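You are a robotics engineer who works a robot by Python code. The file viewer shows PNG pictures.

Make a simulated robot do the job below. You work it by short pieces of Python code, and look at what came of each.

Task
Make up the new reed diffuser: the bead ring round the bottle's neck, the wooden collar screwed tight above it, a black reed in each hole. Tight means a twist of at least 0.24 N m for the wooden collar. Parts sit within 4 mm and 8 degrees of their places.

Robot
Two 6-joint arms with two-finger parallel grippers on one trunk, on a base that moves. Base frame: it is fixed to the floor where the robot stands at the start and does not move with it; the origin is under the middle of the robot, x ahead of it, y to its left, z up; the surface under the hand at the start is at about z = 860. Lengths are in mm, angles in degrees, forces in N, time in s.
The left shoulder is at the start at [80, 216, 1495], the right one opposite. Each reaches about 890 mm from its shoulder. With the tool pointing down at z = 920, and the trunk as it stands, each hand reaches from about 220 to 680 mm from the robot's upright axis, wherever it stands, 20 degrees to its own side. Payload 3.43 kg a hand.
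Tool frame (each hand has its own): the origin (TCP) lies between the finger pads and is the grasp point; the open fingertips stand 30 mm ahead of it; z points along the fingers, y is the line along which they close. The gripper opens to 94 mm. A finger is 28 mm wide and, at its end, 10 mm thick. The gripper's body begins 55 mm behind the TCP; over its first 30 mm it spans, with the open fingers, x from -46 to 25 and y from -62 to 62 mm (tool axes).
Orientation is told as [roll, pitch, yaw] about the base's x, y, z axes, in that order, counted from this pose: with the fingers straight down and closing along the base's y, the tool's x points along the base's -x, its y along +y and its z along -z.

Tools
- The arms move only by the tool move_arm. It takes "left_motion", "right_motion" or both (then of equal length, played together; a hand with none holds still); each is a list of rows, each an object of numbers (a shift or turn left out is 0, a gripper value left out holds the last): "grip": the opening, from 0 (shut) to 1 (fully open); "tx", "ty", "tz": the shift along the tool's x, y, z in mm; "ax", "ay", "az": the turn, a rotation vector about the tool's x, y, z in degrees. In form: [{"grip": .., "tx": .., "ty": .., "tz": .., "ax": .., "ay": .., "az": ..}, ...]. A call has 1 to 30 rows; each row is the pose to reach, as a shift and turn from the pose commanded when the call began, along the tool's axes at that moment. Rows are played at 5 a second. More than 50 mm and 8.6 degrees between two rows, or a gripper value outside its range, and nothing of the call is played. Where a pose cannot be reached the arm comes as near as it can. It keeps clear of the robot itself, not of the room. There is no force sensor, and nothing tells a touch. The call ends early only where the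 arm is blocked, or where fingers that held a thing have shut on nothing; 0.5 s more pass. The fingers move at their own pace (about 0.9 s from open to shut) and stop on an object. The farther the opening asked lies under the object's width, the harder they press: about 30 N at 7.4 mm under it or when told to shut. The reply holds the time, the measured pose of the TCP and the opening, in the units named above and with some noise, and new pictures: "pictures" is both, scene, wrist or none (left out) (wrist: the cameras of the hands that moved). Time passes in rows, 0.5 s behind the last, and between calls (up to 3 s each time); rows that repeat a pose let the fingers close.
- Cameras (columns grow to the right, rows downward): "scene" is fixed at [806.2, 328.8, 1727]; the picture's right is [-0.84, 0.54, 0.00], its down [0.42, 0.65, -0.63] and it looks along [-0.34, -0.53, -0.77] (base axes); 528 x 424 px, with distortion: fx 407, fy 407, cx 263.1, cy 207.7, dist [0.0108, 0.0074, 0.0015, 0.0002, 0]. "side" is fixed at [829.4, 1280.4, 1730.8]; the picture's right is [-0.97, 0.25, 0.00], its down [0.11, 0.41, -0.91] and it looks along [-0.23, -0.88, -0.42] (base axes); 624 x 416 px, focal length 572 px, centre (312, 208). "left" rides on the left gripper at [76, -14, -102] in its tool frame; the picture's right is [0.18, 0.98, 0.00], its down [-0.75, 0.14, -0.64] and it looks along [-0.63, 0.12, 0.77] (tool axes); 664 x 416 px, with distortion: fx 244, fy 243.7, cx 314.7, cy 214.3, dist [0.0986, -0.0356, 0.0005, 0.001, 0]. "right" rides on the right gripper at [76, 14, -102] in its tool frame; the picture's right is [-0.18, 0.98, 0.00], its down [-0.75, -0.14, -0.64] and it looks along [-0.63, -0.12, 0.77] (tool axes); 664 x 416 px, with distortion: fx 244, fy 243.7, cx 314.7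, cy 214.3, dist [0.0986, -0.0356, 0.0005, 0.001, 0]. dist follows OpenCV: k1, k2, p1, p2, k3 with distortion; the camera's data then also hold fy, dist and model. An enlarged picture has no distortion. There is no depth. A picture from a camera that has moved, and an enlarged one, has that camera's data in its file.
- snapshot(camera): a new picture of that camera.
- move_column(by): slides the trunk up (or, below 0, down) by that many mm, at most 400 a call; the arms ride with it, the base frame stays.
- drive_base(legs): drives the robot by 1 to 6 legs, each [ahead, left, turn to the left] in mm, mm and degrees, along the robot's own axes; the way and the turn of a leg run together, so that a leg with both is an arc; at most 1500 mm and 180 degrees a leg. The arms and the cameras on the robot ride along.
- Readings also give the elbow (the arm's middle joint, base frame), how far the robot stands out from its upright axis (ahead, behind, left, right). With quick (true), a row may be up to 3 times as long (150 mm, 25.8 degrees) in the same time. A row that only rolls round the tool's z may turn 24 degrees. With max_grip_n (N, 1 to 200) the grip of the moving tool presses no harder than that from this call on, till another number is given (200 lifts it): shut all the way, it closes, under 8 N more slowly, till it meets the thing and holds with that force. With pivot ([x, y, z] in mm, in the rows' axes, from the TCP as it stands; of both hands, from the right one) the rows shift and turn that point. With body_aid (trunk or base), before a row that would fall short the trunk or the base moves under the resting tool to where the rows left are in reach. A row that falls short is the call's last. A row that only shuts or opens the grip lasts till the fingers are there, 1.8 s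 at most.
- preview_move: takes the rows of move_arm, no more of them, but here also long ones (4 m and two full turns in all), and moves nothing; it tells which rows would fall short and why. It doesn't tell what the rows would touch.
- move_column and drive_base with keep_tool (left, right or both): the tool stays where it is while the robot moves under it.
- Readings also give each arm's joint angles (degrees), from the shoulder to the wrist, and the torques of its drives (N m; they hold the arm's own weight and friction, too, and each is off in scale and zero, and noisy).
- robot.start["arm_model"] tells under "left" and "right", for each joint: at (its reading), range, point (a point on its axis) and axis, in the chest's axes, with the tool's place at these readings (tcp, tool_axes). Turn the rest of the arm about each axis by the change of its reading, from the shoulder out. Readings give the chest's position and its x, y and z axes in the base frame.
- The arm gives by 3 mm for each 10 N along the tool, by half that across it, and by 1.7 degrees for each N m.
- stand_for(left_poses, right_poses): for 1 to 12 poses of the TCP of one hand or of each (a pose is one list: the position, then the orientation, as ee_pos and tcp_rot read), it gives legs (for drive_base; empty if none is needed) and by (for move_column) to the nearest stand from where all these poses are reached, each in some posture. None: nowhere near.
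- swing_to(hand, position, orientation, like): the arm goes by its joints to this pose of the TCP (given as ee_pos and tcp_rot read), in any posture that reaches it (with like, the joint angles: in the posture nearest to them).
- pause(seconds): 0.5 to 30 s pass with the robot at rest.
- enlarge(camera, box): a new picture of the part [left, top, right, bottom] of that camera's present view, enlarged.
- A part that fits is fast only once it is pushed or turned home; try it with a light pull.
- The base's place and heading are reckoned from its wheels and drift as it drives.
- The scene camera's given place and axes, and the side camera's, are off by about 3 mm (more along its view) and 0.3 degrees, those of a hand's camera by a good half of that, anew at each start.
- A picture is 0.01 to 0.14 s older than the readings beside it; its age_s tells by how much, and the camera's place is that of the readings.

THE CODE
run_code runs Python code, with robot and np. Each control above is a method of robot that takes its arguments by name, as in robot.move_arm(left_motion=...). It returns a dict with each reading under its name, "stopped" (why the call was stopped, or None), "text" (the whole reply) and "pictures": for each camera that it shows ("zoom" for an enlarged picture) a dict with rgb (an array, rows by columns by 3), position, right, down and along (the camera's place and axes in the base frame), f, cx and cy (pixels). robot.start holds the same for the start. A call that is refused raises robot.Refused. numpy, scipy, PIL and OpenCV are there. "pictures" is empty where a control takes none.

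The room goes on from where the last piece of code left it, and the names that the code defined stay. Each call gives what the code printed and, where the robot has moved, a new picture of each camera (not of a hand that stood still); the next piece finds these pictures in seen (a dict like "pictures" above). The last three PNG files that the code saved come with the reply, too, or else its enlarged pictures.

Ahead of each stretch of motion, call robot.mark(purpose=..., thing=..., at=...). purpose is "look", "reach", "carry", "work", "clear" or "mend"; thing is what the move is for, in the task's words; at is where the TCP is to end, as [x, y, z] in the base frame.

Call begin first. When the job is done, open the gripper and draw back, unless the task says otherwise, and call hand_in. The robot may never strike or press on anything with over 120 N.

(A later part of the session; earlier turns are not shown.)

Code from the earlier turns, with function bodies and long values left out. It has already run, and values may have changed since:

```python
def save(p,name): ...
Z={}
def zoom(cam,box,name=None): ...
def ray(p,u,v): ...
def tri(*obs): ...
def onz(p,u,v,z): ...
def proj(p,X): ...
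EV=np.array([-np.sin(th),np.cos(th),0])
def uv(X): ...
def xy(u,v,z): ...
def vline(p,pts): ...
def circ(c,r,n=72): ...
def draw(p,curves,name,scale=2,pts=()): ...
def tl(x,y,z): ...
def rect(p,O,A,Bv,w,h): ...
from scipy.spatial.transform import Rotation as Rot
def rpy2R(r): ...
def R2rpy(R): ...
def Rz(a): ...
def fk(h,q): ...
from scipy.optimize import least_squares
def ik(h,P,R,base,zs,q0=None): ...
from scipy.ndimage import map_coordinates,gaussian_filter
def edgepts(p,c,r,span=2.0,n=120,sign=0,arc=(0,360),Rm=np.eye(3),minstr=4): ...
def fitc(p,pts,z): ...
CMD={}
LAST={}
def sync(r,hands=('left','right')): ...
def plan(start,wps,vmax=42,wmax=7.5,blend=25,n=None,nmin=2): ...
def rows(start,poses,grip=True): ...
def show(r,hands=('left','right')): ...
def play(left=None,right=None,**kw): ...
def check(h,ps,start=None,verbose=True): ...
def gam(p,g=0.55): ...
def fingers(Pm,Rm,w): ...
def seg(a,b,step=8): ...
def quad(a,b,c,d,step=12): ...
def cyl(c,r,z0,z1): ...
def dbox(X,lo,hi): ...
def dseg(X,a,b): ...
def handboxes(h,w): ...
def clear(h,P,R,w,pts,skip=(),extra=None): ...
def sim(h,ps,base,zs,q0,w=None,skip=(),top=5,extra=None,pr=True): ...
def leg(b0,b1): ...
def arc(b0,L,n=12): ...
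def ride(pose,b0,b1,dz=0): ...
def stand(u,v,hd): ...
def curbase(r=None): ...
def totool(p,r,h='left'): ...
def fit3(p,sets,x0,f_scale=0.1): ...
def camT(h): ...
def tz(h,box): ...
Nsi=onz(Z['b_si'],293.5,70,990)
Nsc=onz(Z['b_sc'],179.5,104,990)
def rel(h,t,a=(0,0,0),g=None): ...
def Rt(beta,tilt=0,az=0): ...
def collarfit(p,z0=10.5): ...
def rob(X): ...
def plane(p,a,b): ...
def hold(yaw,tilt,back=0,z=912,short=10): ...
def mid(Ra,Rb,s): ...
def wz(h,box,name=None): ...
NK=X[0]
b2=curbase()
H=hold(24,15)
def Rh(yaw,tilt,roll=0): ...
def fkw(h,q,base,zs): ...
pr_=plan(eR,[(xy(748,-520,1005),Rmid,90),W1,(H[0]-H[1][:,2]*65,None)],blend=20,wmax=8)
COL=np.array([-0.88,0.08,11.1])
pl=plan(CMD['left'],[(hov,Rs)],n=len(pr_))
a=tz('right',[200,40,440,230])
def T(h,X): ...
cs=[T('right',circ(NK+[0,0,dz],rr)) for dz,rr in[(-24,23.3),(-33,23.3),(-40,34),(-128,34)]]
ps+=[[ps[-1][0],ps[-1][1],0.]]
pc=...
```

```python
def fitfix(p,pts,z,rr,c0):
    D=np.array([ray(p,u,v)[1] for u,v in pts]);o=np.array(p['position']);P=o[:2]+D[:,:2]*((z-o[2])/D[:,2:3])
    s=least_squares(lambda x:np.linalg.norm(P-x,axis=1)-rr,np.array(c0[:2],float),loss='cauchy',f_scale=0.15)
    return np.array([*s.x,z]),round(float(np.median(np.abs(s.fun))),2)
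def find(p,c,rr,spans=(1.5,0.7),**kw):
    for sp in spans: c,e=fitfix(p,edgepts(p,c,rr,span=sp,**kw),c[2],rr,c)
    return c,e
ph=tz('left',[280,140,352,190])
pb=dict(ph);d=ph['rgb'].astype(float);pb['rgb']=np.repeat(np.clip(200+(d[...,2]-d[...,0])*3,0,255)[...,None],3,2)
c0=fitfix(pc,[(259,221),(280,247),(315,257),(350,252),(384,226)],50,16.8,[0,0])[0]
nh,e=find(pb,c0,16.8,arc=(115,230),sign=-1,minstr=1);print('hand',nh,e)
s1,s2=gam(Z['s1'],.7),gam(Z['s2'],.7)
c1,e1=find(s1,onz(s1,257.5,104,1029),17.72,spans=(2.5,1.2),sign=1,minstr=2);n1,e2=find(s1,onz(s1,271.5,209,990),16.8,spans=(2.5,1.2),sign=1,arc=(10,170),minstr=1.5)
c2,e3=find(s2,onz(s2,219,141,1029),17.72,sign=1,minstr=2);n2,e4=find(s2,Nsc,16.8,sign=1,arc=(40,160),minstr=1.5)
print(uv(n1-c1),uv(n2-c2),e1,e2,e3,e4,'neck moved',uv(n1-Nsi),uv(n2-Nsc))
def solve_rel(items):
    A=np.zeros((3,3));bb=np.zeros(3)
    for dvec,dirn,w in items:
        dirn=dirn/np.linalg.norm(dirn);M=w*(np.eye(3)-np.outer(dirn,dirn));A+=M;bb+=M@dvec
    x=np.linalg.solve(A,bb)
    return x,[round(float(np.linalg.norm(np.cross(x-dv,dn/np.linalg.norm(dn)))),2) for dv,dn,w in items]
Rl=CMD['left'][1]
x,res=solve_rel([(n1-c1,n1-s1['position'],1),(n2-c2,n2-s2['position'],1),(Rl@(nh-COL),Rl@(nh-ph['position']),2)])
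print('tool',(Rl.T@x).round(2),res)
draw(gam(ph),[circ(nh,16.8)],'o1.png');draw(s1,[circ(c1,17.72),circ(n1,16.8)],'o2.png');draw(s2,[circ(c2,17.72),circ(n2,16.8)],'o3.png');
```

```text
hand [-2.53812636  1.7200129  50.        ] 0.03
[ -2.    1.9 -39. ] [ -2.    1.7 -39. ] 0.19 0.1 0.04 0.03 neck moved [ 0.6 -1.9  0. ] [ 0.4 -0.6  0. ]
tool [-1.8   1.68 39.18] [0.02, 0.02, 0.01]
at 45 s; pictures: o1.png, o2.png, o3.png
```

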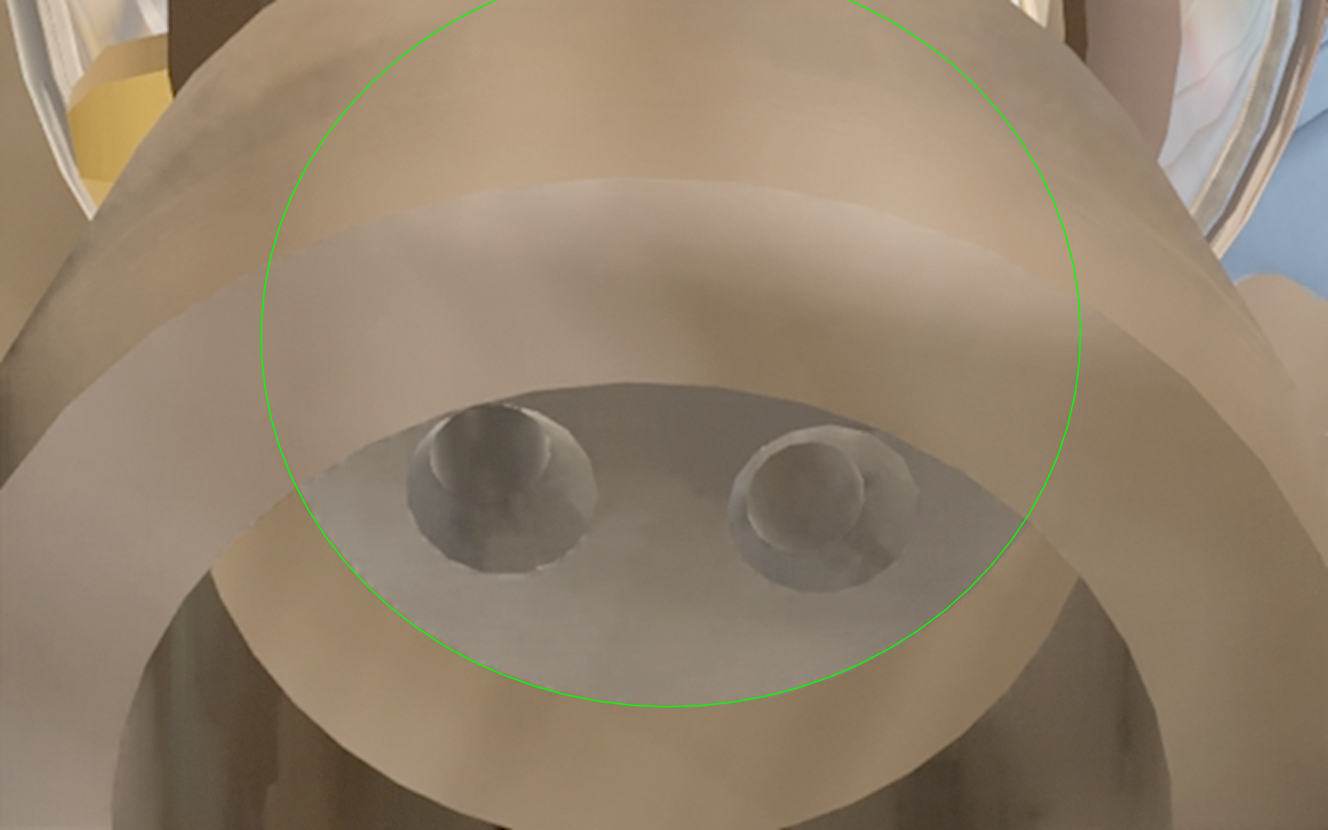

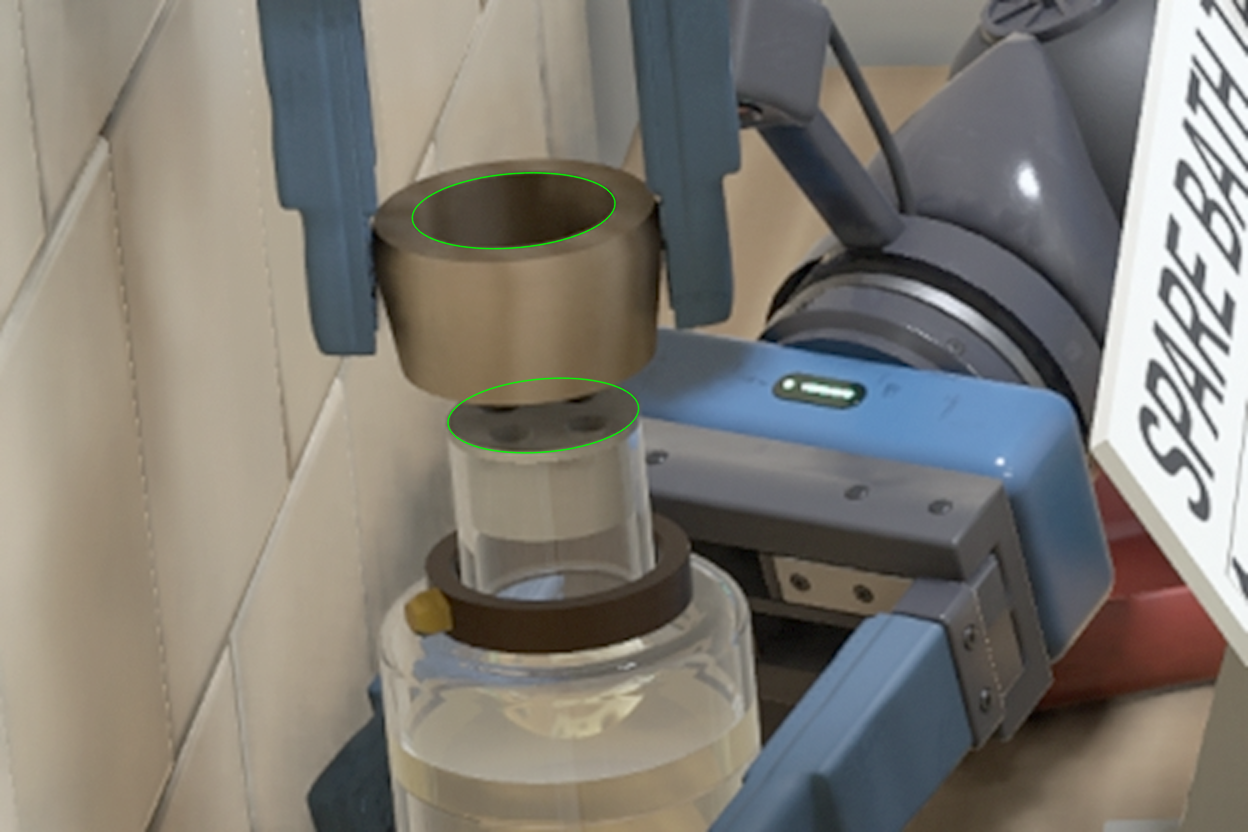

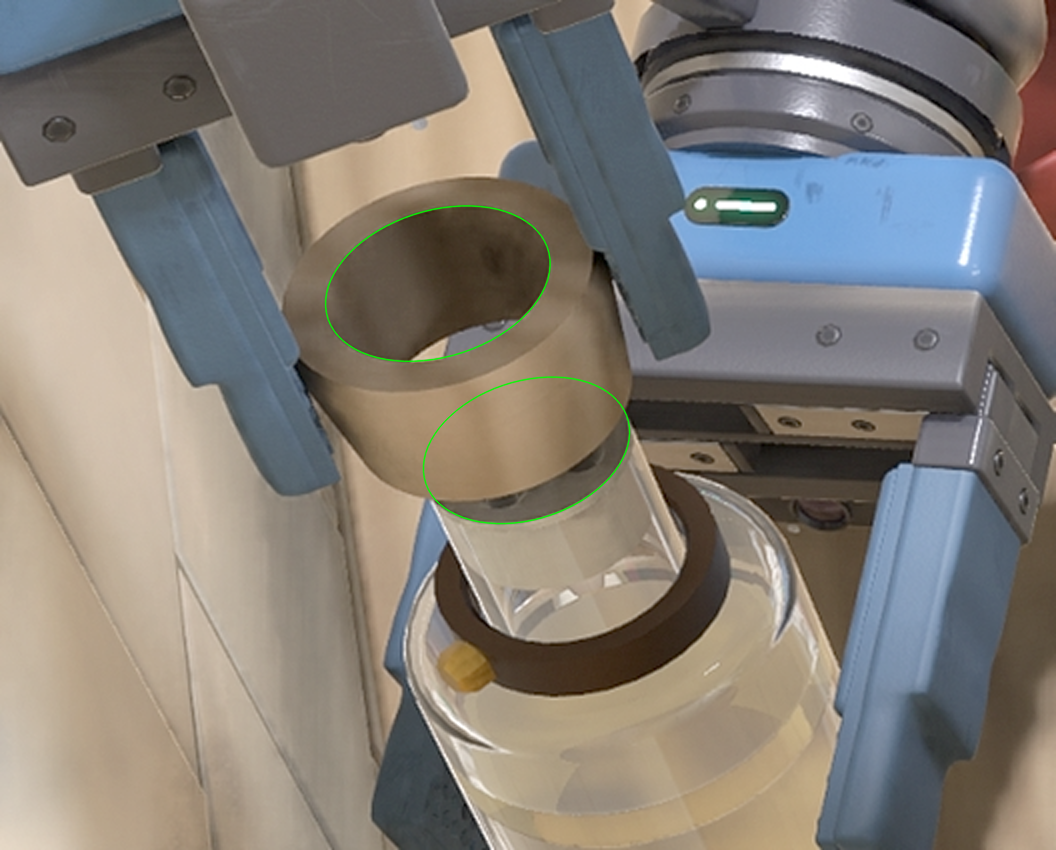

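```python
robot.mark(purpose='carry',thing='wooden collar',at=(CMD['left'][0]+[0,0,-28]).round(1).tolist())
ps=[list(rel('left',[-1.75,1.6,z])) for z in(5,9,12,15,19,21.5)]
if check('left',ps):
    r=play(left=ps);show(r)
    pc=tz('left',[255,115,385,235]);zoom('side',[165,172,225,218],'s1');zoom('right',[170,0,430,180],'r1');
```

```text
6 rows: every row is in reach
t 46.2 stopped None base [114.6, -319.9, -11.8] chest [120.5, -319.6, 1400.0]
left [778.2, -458.5, 1017.8] [0.1, -0.1, 87.9] w 50.5 q [-20.1, 53.1, 0.0, 46.0, 0.0, -99.1, 119.8] tau [-0.41, 21.61, 0.3, 6.66, -0.14, 0.11, 0.16]
 err [-0.  -0.2 -4.5]
clock: 46.2
left_ee_pos: [778.2, -458.5, 1017.8]
left_tcp_rot: [0.1, -0.1, 87.9]
left_grip_width: 50.5
left_joint angles: [-20.1, 53.1, 0.0, 46.0, 0.0, -99.1, 119.8]
left_joint torques: [-0.41, 21.61, 0.3, 6.66, -0.14, 0.11, 0.16]
left_elbow: [508.5, -285.8, 1211.7]
right_ee_pos: [772.5, -465.3, 914.6]
right_tcp_rot: [0.6, 75.0, -125.5]
right_grip_width: 68.3
right_joint angles: [-2.8, 31.6, 0.0, 38.6, 83.7, -59.9, 75.3]
right_joint torques: [-1.45, 12.82, 0.07, 7.54, 0.49, -0.97, -0.03]
right_elbow: [372.3, -580.4, 1111.2]
left joints allow a turn about the tool's z of: [290.0, -50.0]
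trunk travel left (down, up): [-731.0, 109.0]
robot x, y, heading: [114.6, -319.9, -11.8]
stands out: [725.0, 408.0, 382.0, 350.0]
chest position: [120.5, -319.6, 1400.0]
chest axes: [[0.9787, -0.2052, -0.0004], [0.2052, 0.9787, 0.0001], [0.0004, -0.0002, 1.0]]
t 46.2 stopped None base [114.6, -319.9, -11.8] chest [120.5, -319.6, 1400.0]
left [778.2, -458.5, 1017.8] [0.1, -0.1, 87.9] w 50.5 q [-20.1, 53.1, 0.0, 46.0, 0.0, -99.1, 119.8] tau [-0.41, 21.61, 0.3, 6.66, -0.14, 0.11, 0.16]
right [772.5, -465.3, 914.6] [0.6, 75.0, -125.5] w 68.3 q [-2.8, 31.6, 0.0, 38.6, 83.7, -59.9, 75.3] tau [-1.45, 12.82, 0.07, 7.54, 0.49, -0.97, -0.03]
at 46 s; pictures: scene, left, side, 118_zoom.png, 119_zoom.png, 120_zoom.png
```

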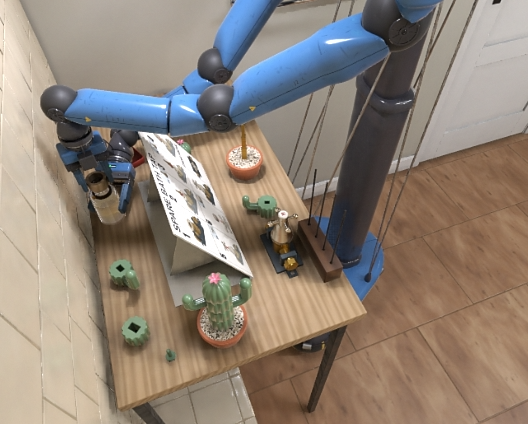

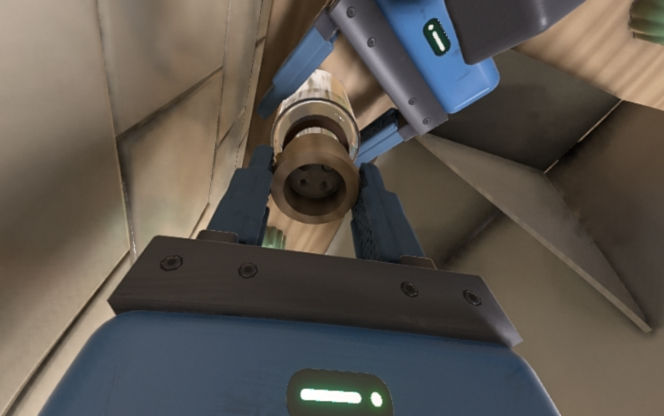

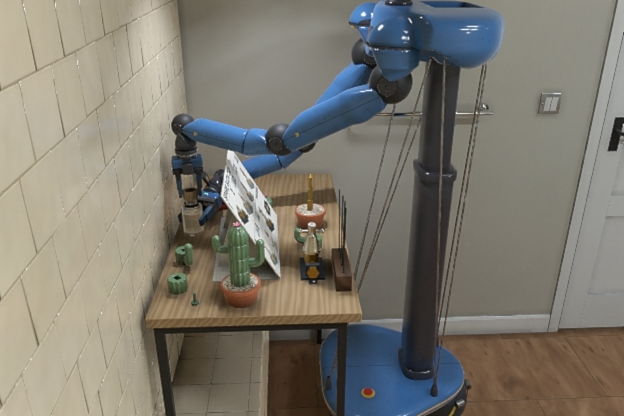

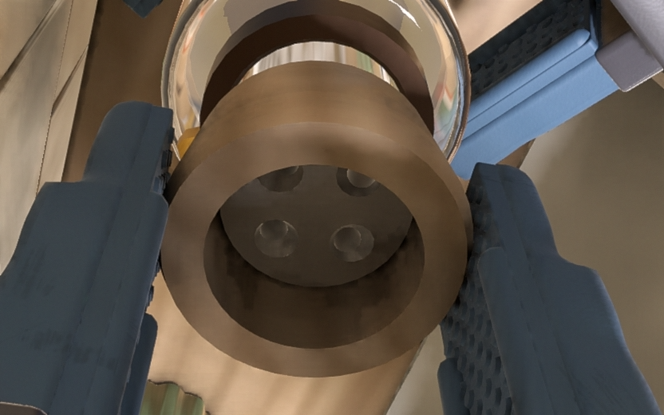

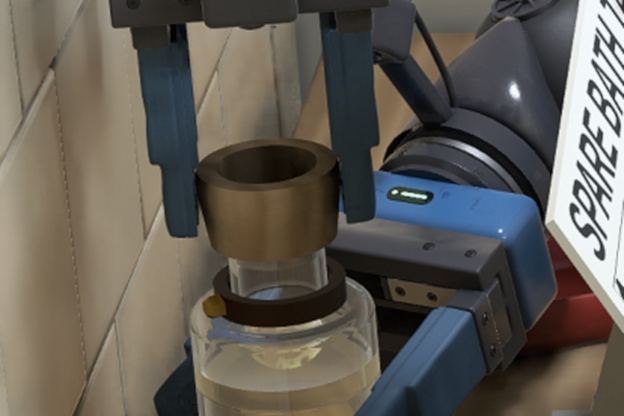

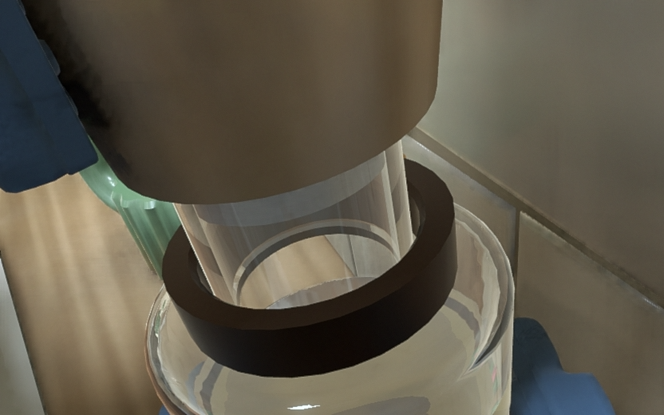

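```python
N1=n1.copy();N2=n2.copy()
def colh(guess):
    s1=gam(zoom('side',[165,172,225,218],'s1'),.7);s2=gam(zoom('scene',[68,152,128,210],'s2'),.7);out=[]
    for s,N in((s1,N1),(s2,N2)):
        try:
            c,e=find(s,N+[0,0,guess],17.72,spans=(4,2,1),sign=1,minstr=2)
            o=np.array(s['position']);d=c-o;t=((N-o)[:2]@d[:2])/(d[:2]@d[:2]);X=o+d*t
            out.append((round(X[2]-N[2],2),round(float(np.linalg.norm((X-N)[:2])),2),e))
        except Exception as ex: out.append(None)
    return out
print(colh(16.2))
r=play(left=[list(rel('left',[0,0,z])) for z in(3,6)])
print(colh(11));zoom('right',[170,0,430,180],'r1');
```

```text
[(np.float64(16.8), 0.41, 0.16), (np.float64(17.12), 0.45, 0.04)]
t 46.9 stopped None base [114.6, -319.9, -11.8] chest [120.5, -319.6, 1400.0]
left [778.9, -458.3, 1014.6] [0.0, 0.0, 87.9] w 50.5 q [-20.1, 53.0, 0.0, 45.1, 0.0, -98.2, 119.8] tau [-0.52, 22.11, 0.15, 6.5, -0.1, 0.0, 0.14]
 err [ 0.7 -0.  -1.7]
[(np.float64(10.99), 0.21, 0.15), (np.float64(10.88), 0.46, 0.04)]
at 47 s; pictures: scene, left, side, 125_zoom.png, 126_zoom.png, 127_zoom.png
```

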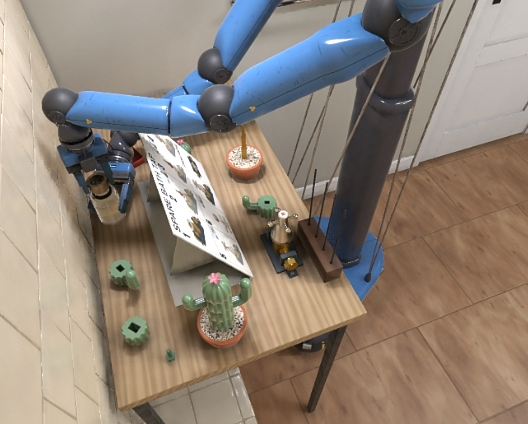

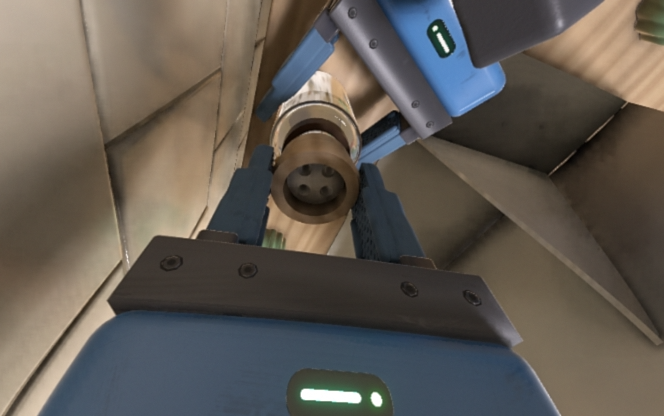

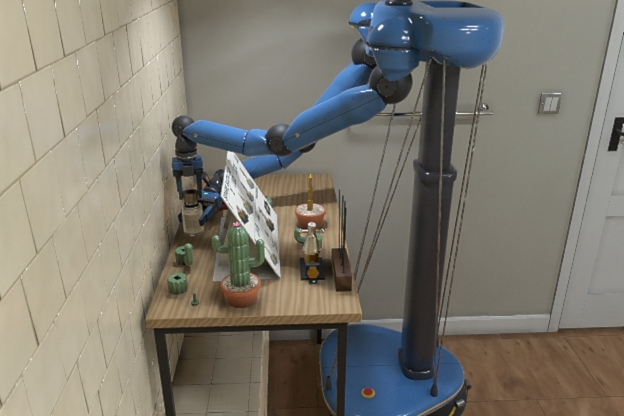

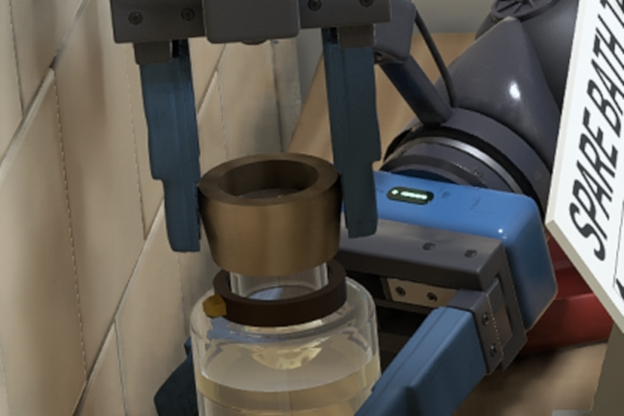

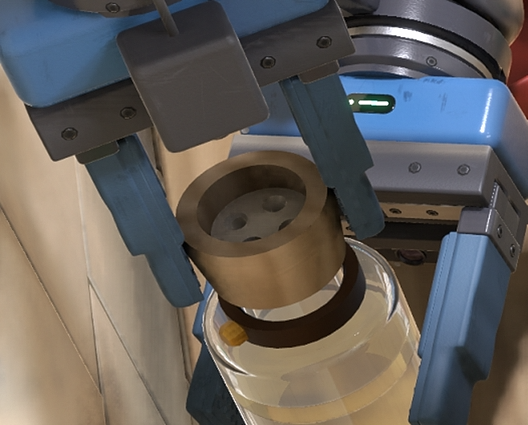

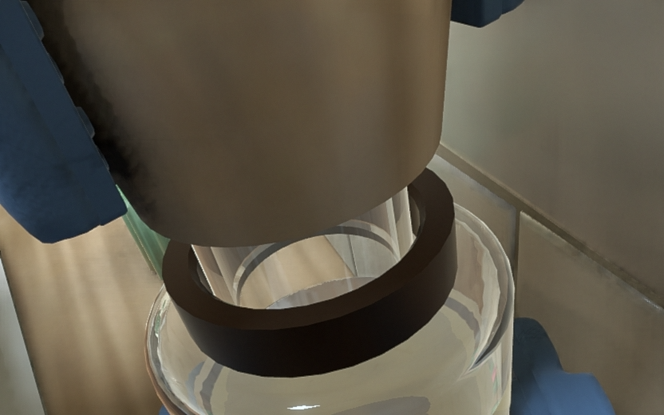

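```python
r=play(left=[list(rel('left',[0,0,z])) for z in(2.5,5)])
print(colh(6.5));zoom('right',[170,0,430,180],'r1');
```

```text
t 47.7 stopped None base [114.6, -319.9, -11.8] chest [120.4, -319.6, 1400.0]
left [777.5, -458.1, 1010.9] [0.1, 0.0, 87.9] w 50.5 q [-20.1, 52.9, 0.0, 44.5, 0.0, -97.5, 119.8] tau [-0.22, 21.65, 0.22, 6.52, -0.16, 0.09, 0.16]
 err [-0.7  0.2 -0.4]
[(np.float64(7.28), 0.28, 0.13), (np.float64(7.29), 0.26, 0.07)]
at 48 s; pictures: scene, left, side, 130_zoom.png, 131_zoom.png, 132_zoom.png
```

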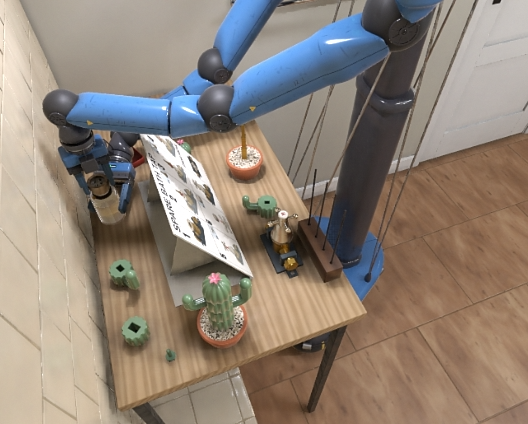

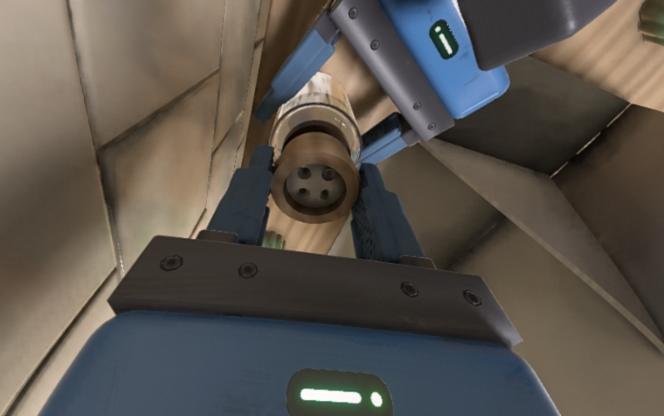

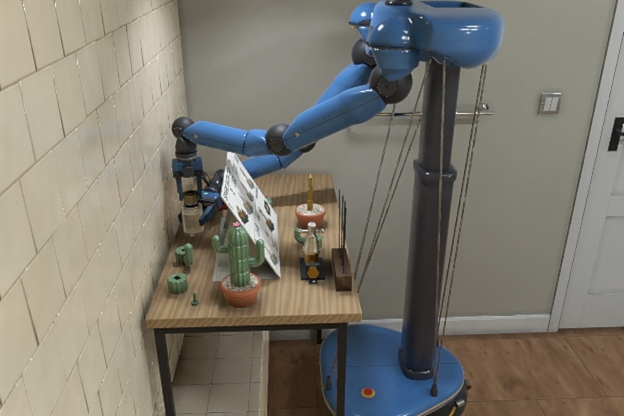

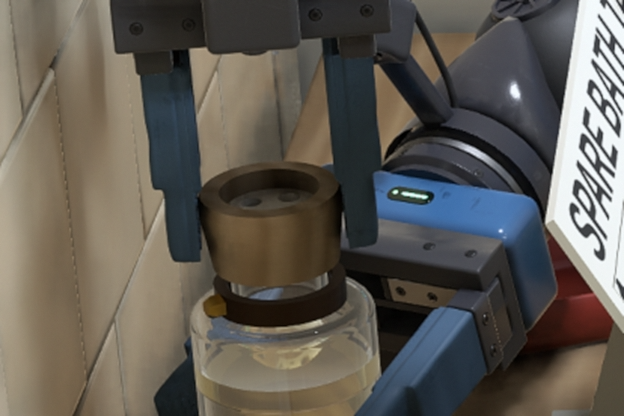

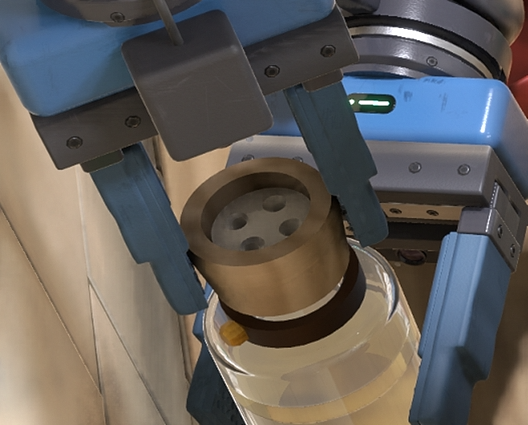

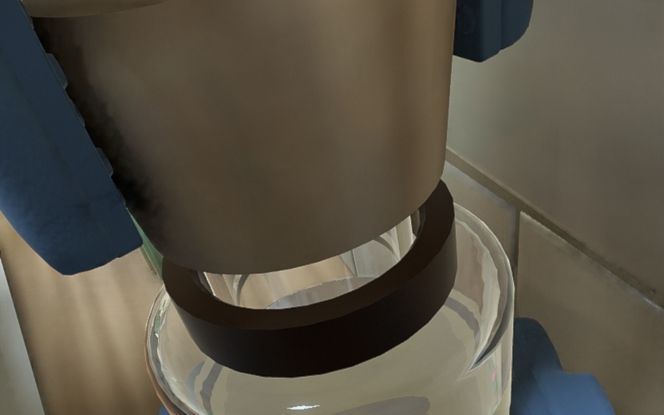

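```python
robot.mark(purpose='work',thing='wooden collar',at=(CMD['left'][0]+[0,0,-4]).round(1).tolist())
ps=[list(rel('left',[0,0,z],[0,0,a_])) for z,a_ in[(2,0),(3,4),(3,16),(3,32),(3,45)]]
if check('left',ps):
    r=play(left=ps);show(r,['right'])
    print(colh(5.5));zoom('right',[170,0,430,180],'r1');
```

```text
5 rows: every row is in reach
t 49.0 stopped None base [114.6, -319.9, -11.8] chest [119.9, -319.3, 1400.0]
left [778.1, -459.1, 1009.9] [0.0, -0.2, 42.8] w 50.5 q [-20.1, 53.0, 0.0, 44.0, 0.0, -97.0, 74.8] tau [-0.17, 19.17, 0.1, 5.01, -0.17, -0.08, 0.08]
 err [-0.1 -0.8  1.6]
t 49.0 stopped None base [114.6, -319.9, -11.8] chest [119.9, -319.3, 1400.0]
right [772.3, -465.3, 914.6] [0.4, 75.0, -125.6] w 68.3 q [-2.8, 31.7, 0.0, 38.2, 83.9, -59.9, 75.1] tau [-0.68, 13.44, 0.06, 8.17, 0.5, -0.28, -0.04]
[(np.float64(5.48), 0.38, 0.09), (np.float64(5.69), 0.22, 0.05)]
at 49 s; pictures: scene, left, side, 136_zoom.png, 137_zoom.png, 138_zoom.png
```

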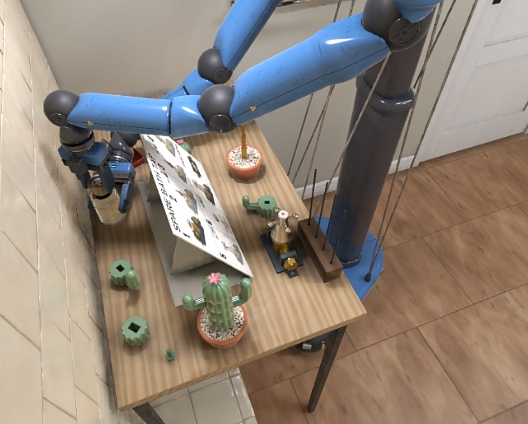

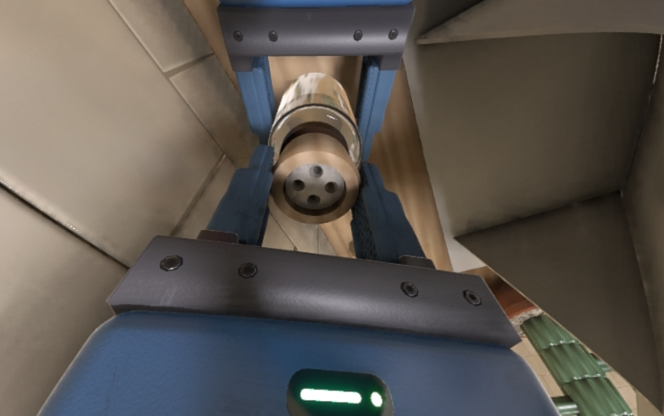

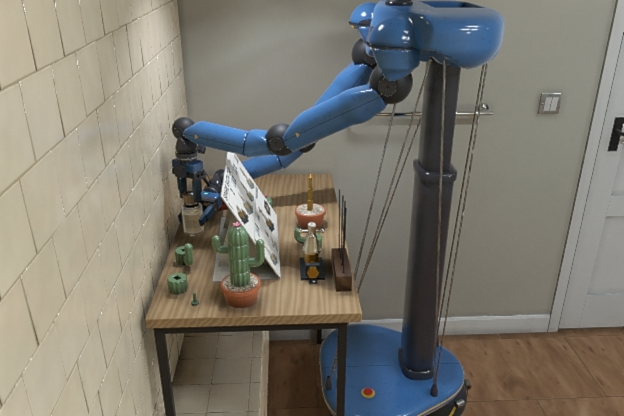

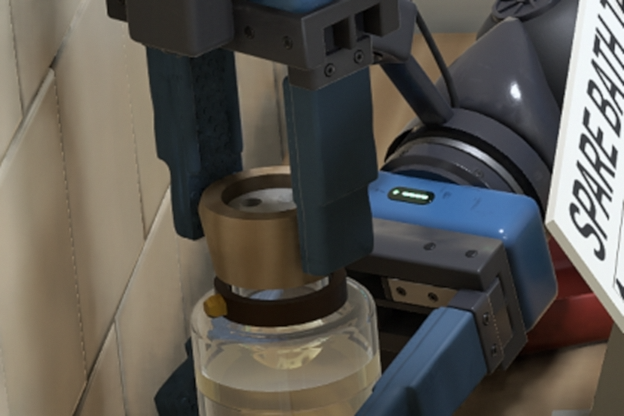

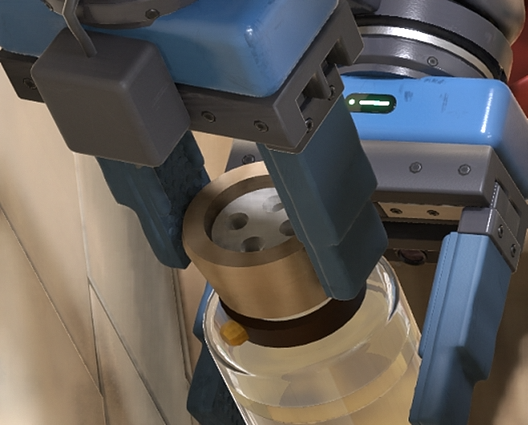

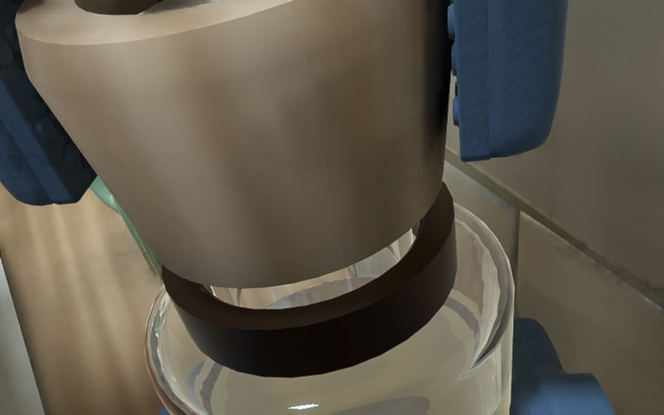

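```python
def gapcol():
    p=zoom('right',[230,85,330,150],'r2');g=gaussian_filter(p['rgb'].astype(float).mean(2),1.0)
    col=g[:,235:265].mean(1);gr=np.gradient(col);k=np.argsort(-np.abs(gr))
    out=[]
    for i in k:
        if all(abs(i-j)>6 for j,_ in out): out.append((int(i),round(float(gr[i]),1)))
        if len(out)==5:break
    return sorted(out)
print(gapcol())
ps=[list(rel('left',[0,0,a_/360*3],[0,0,a_])) for a_ in(10,28,46,62,75)]
if check('left',ps):
    r=play(left=ps,max_grip_n=12);show(r,['right'])
    print(colh(5));print(gapcol());zoom('right',[170,0,430,180],'r1');
```

```text
[(11, -0.6), (268, 23.9), (323, -30.1), (346, 1.3), (380, -6.1)]
5 rows: every row is in reach
t 50.4 stopped None base [114.6, -319.9, -11.8] chest [119.8, -319.7, 1400.0]
left [777.1, -459.5, 1007.4] [-0.2, -0.1, -32.3] w 50.8 q [-20.1, 53.0, 0.0, 43.9, 0.2, -96.9, -0.5] tau [1.35, 18.63, 0.37, 4.99, -0.52, -0.67, 0.08]
 err [-1.1 -1.2 -0.3]
t 50.4 stopped None base [114.6, -319.9, -11.8] chest [119.8, -319.7, 1400.0]
right [772.3, -465.1, 914.7] [0.8, 75.1, -125.3] w 68.3 q [-2.8, 31.6, 0.0, 38.4, 83.7, -59.8, 75.2] tau [0.75, 14.05, -0.03, 8.21, 0.64, 0.12, -0.03]
[(np.float64(4.93), 0.35, 0.08), (np.float64(4.98), 0.37, 0.03)]
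[(288, 0.8), (295, 18.4), (324, -34.4), (346, 1.5), (380, -6.7)]
at 50 s; pictures: scene, left, side, 144_zoom.png, 145_zoom.png, 146_zoom.png
```

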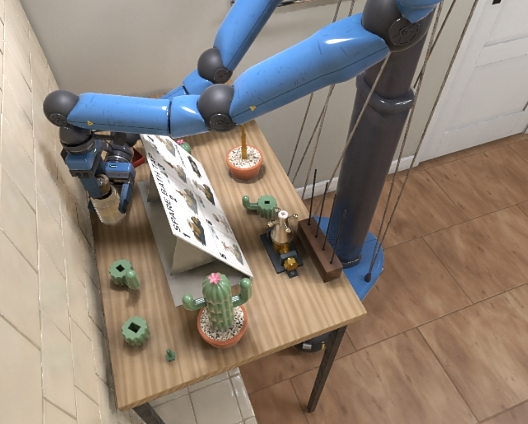

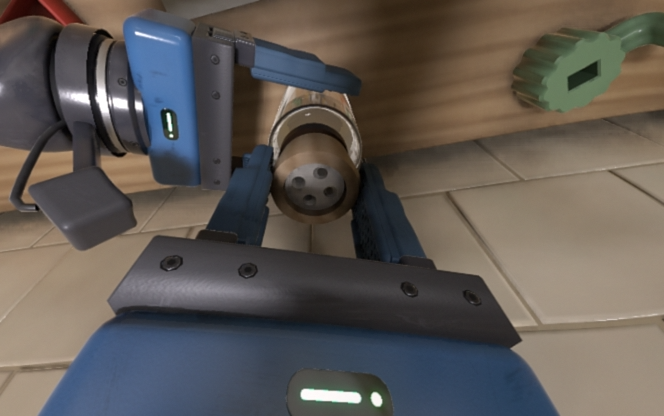

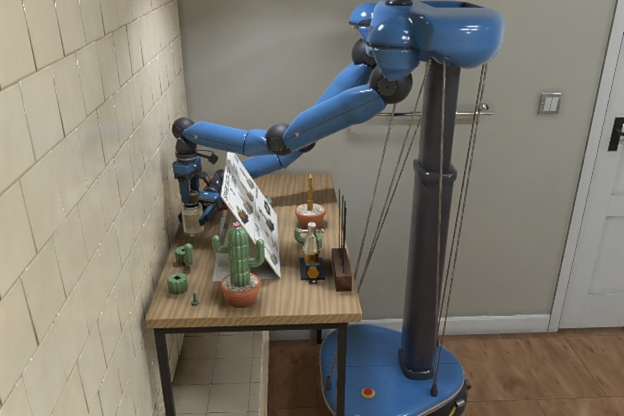

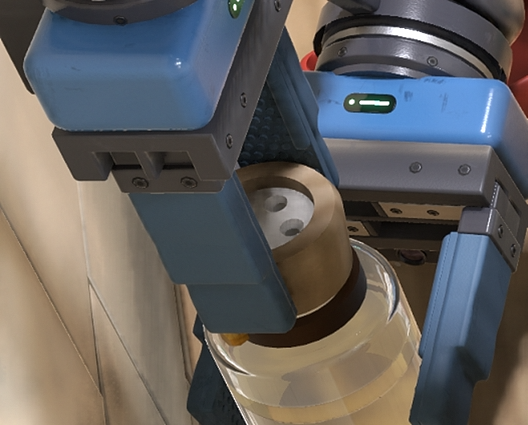

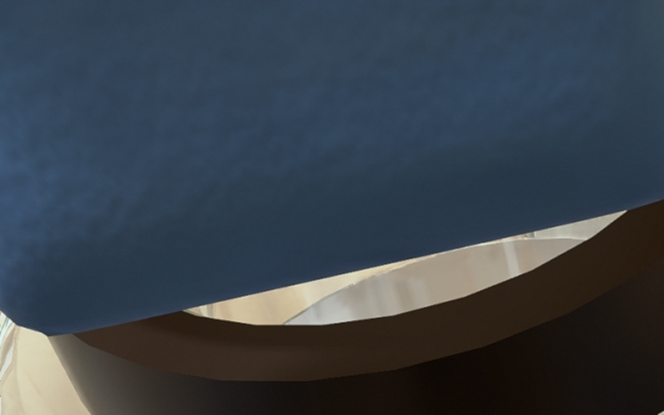

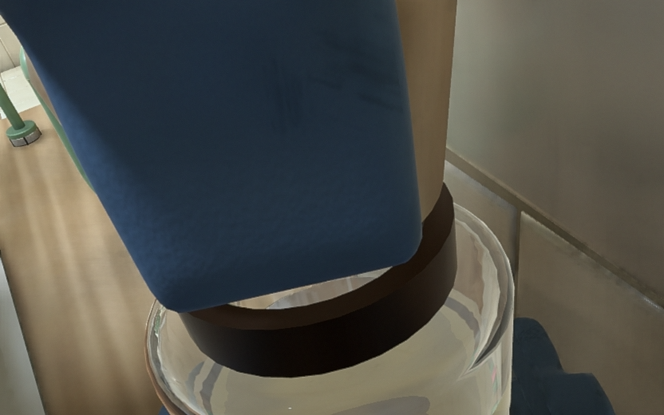

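```python
ps=[list(rel('left',[0,0,a_/360*3],[0,0,a_])) for a_ in(12,32,54,76,90)]
sim('left',ps,b2,1400,LAST['left_joint angles'],51,top=3)
if check('left',ps):
    r=play(left=ps);show(r,['right'])
    print(colh(4.2));print(gapcol());zoom('right',[170,0,430,180],'r1');
    pc=tz('left',[245,135,385,235]);print(collarfit(gam(pc)))
```

```text
left ikerr 0 qmin [-20.1  52.9   0.   43.8   0.  -96.8 -90.1] qmax [-20.1  53.    0.   43.9   0.  -96.7 -12.1] 
   [('wall', (17, 'body', 4)), ('card', (26, 'cam', 0)), ('strut', (38, 'cam', 0))]
5 rows: every row is in reach
t 51.7 stopped None base [114.6, -319.9, -11.8] chest [119.8, -319.5, 1400.0]
left [777.4, -459.0, 1007.3] [0.4, -0.1, -122.1] w 50.8 q [-20.1, 52.4, 0.0, 45.0, 0.1, -97.0, -90.1] tau [1.15, 19.05, -0.03, 5.16, -0.75, -0.57, 0.14]
 err [-0.8 -0.7  0.4]
t 51.7 stopped None base [114.6, -319.9, -11.8] chest [119.8, -319.5, 1400.0]
right [772.3, -464.9, 914.8] [1.2, 74.9, -124.8] w 68.3 q [-2.9, 31.6, 0.0, 38.4, 83.8, -59.8, 75.0] tau [1.89, 14.73, -0.03, 7.83, 0.61, -0.02, 0.08]
[(np.float64(4.01), 0.22, 0.11), (np.float64(3.77), 0.12, 0.05)]
[(3, -0.5), (289, 28.3), (321, -32.0), (346, 1.3), (377, -4.7)]
(array([-1.1 ,  0.11, 10.97]), array([-1.18,  0.14, 11.12]), array([-0.35, -0.26]), np.float64(24.5))
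at 52 s; pictures: scene, left, side, 152_zoom.png, 153_zoom.png, 154_zoom.png
```

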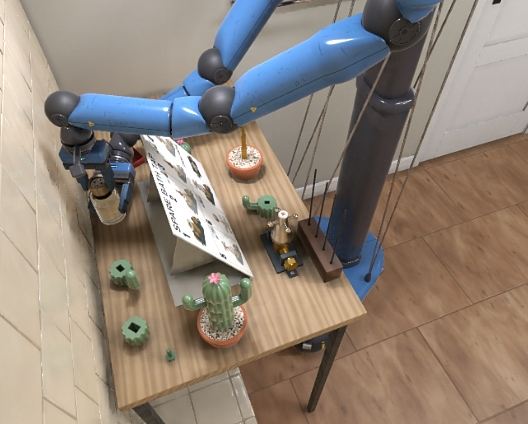

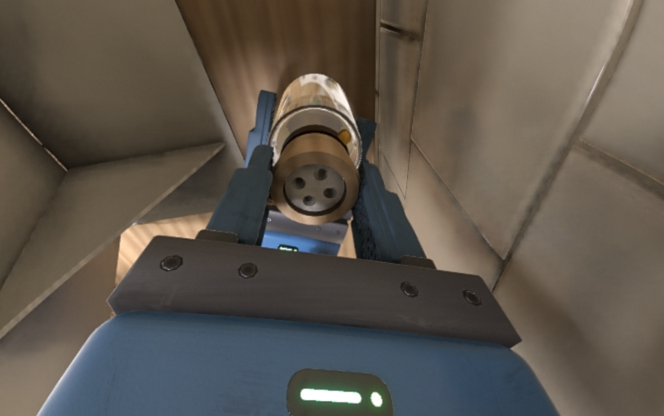

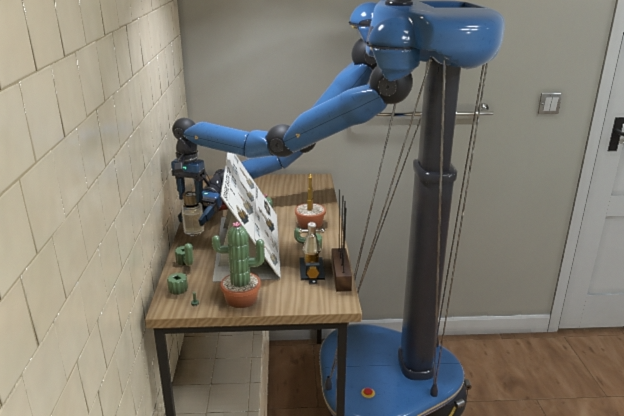

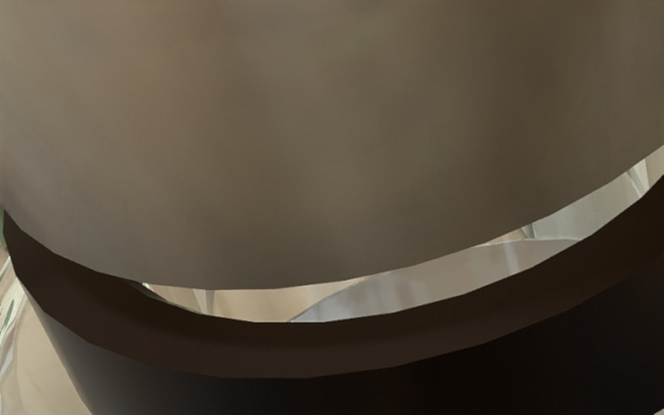

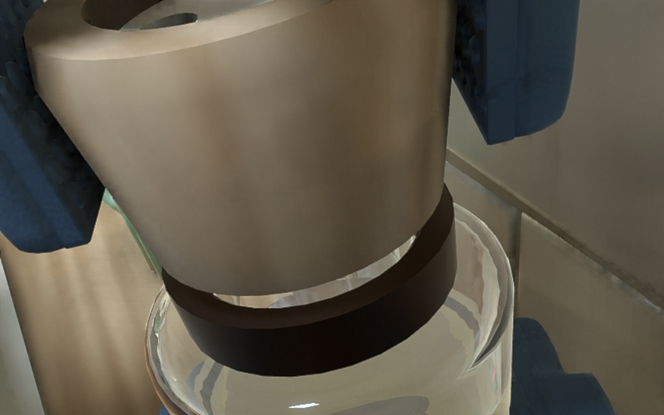

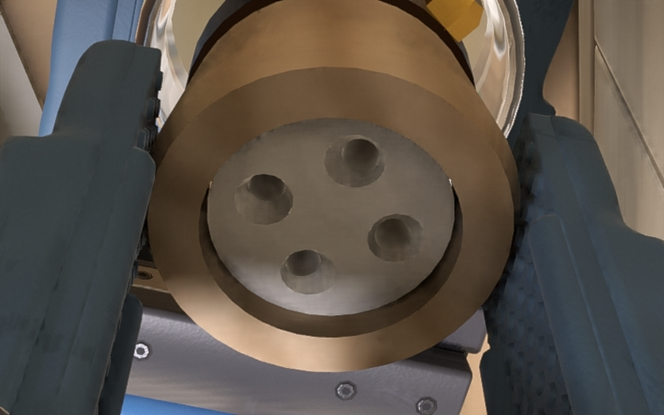

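```python
def regrip(back,w=59,shift=(0,0,0)):
    n=int(np.ceil(back/23.5))
    ps=[list(rel('left',[0,0,0],g=w))]+[list(rel('left',np.array(shift)*i/n,[0,0,-back*i/n],g=w)) for i in range(1,n+1)]
    ps.append([ps[-1][0],ps[-1][1],0.]);return ps
def turn(start,angs,pitch=3.):
    return [[start[0]+start[1][:,2]*a_/360*pitch,start[1]@Rot.from_euler('z',a_,degrees=True).as_matrix(),0.] for a_ in angs]
def rows(start,poses,grip=True):
    out=[];prev=np.zeros(3)
    for p,R,g in poses:
        t=start[1].T@(p-start[0]);a=Rot.from_matrix(start[1].T@R).as_rotvec(degrees=True)
        n=np.linalg.norm(a)
        if n>1e-6:
            alt=a*(n-360)/n
            if np.linalg.norm(alt-prev)<np.linalg.norm(a-prev):a=alt
        prev=a
        d=dict(tx=float(t[0]),ty=float(t[1]),tz=float(t[2]),ax=float(a[0]),ay=float(a[1]),az=float(a[2]))
        if grip:d['grip']=float(np.clip(g/94,0,1))
        out.append(d)
    return out
ps=regrip(210,shift=CMD['left'][1].T@(0.6*EV));ps+=turn(ps[-1],(12,32,54,76,90))
sim('left',ps,b2,1400,LAST['left_joint angles'],51,top=3)
if check('left',ps):
    r=play(left=ps);show(r,['right'])
    print(colh(3.2));zoom('right',[170,0,430,180],'r1');
    pc=tz('left',[245,135,385,235])
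```

```text
left ikerr 0 qmin [-20.1  52.9   0.   43.8   0.  -96.8 -90.1] qmax [-20.   52.9   0.   44.    0.  -96.6 119.9] 
   [('wall', (17, 'body', 0)), ('card', (22, 'cam', 4)), ('strut', (34, 'cam', 4))]
16 rows: every row is in reach
t 56.9 stopped None base [114.6, -319.9, -11.8] chest [120.1, -319.6, 1400.0]
left [779.5, -458.3, 1005.9] [-0.2, 0.0, -2.3] w 51.3 q [-20.0, 53.1, 0.0, 43.3, 0.1, -96.2, 29.7] tau [1.2, 20.51, 0.12, 5.43, -0.43, -0.66, 0.07]
 err [ 1.2 -0.6 -0.3]
t 56.9 stopped None base [114.6, -319.9, -11.8] chest [120.1, -319.6, 1400.0]
right [772.3, -465.2, 914.7] [0.9, 75.0, -125.2] w 68.3 q [-2.8, 31.6, 0.0, 38.5, 83.7, -59.9, 75.2] tau [1.08, 14.92, 0.03, 8.32, 0.52, 0.53, 0.1]
[(np.float64(3.44), 0.54, 0.27), (np.float64(3.18), 0.54, 0.19)]
at 57 s; pictures: scene, left, side, 159_zoom.png, 160_zoom.png, 161_zoom.png
```

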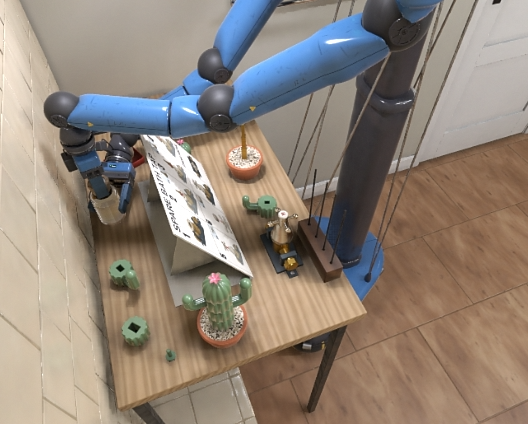

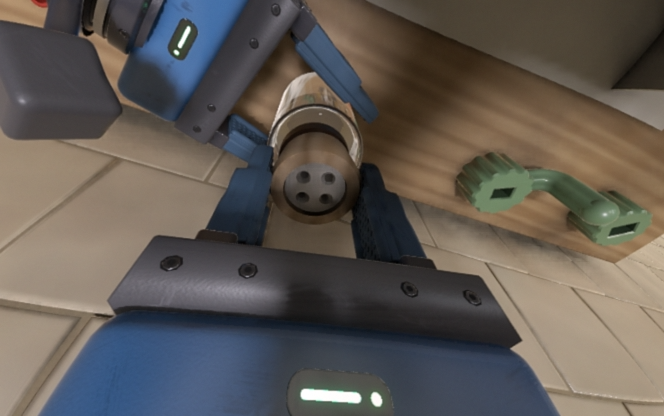

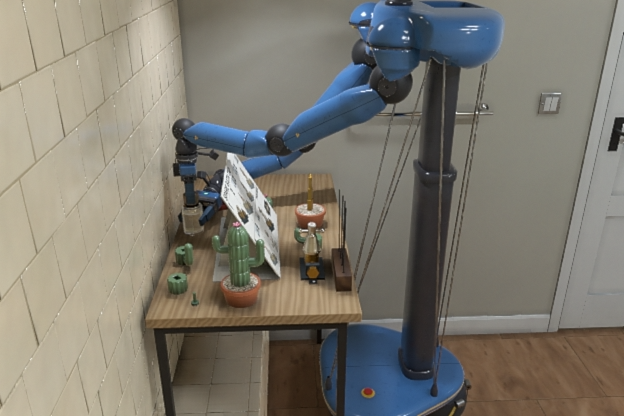

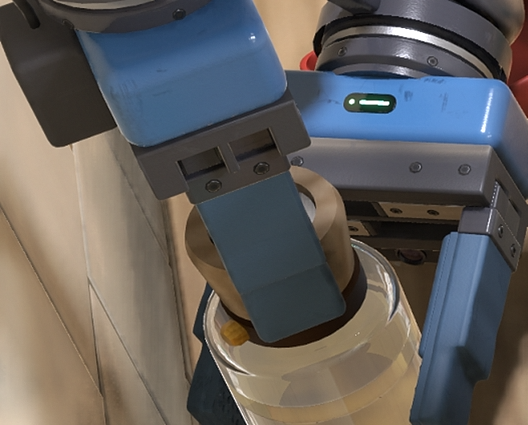

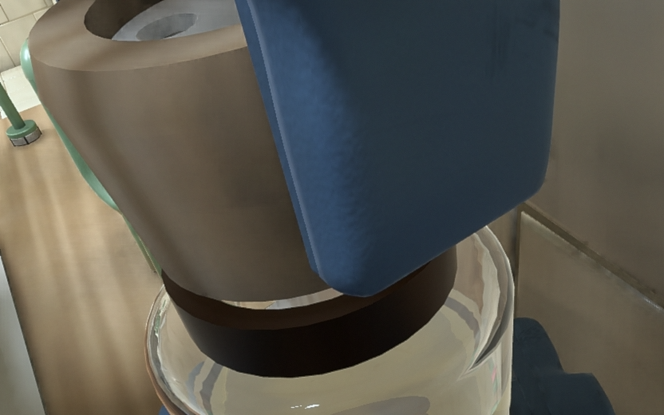

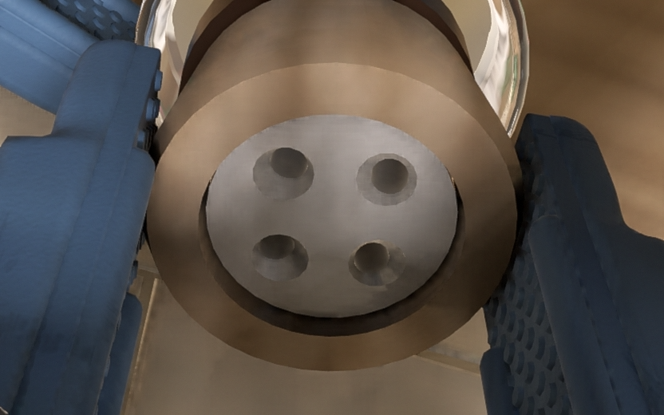

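```python
ps=turn(CMD['left'],(14,37,60,83,106,120))
if check('left',ps):
    r=play(left=ps);show(r,['right'])
    print(colh(2.2));print(gapcol());zoom('right',[170,0,430,180],'r1');zoom('side',[165,172,225,218],'s1')
```

```text
6 rows: every row is in reach
t 58.6 stopped None base [114.6, -319.9, -11.8] chest [119.8, -319.3, 1400.0]
left [778.4, -460.1, 1005.1] [0.0, -0.2, -122.2] w 51.3 q [-20.0, 53.1, 0.0, 43.2, 0.2, -96.3, -90.3] tau [0.69, 20.93, 0.08, 5.8, -0.69, -0.19, 0.08]
 err [ 0.1 -2.4 -0.1]
t 58.6 stopped None base [114.6, -319.9, -11.8] chest [119.8, -319.3, 1400.0]
right [771.6, -466.0, 914.5] [0.4, 75.0, -125.6] w 68.3 q [-2.9, 31.8, 0.0, 38.2, 83.9, -59.9, 75.2] tau [1.75, 14.62, 0.1, 7.81, 0.58, -0.03, -0.1]
[(np.float64(2.27), 0.33, 0.2), (np.float64(1.83), 0.27, 0.04)]
[(3, -0.5), (256, -0.6), (318, -33.6), (346, 1.4), (373, -4.9)]
at 59 s; pictures: scene, left, side, 167_zoom.png, 168_zoom.png, 169_zoom.png
```

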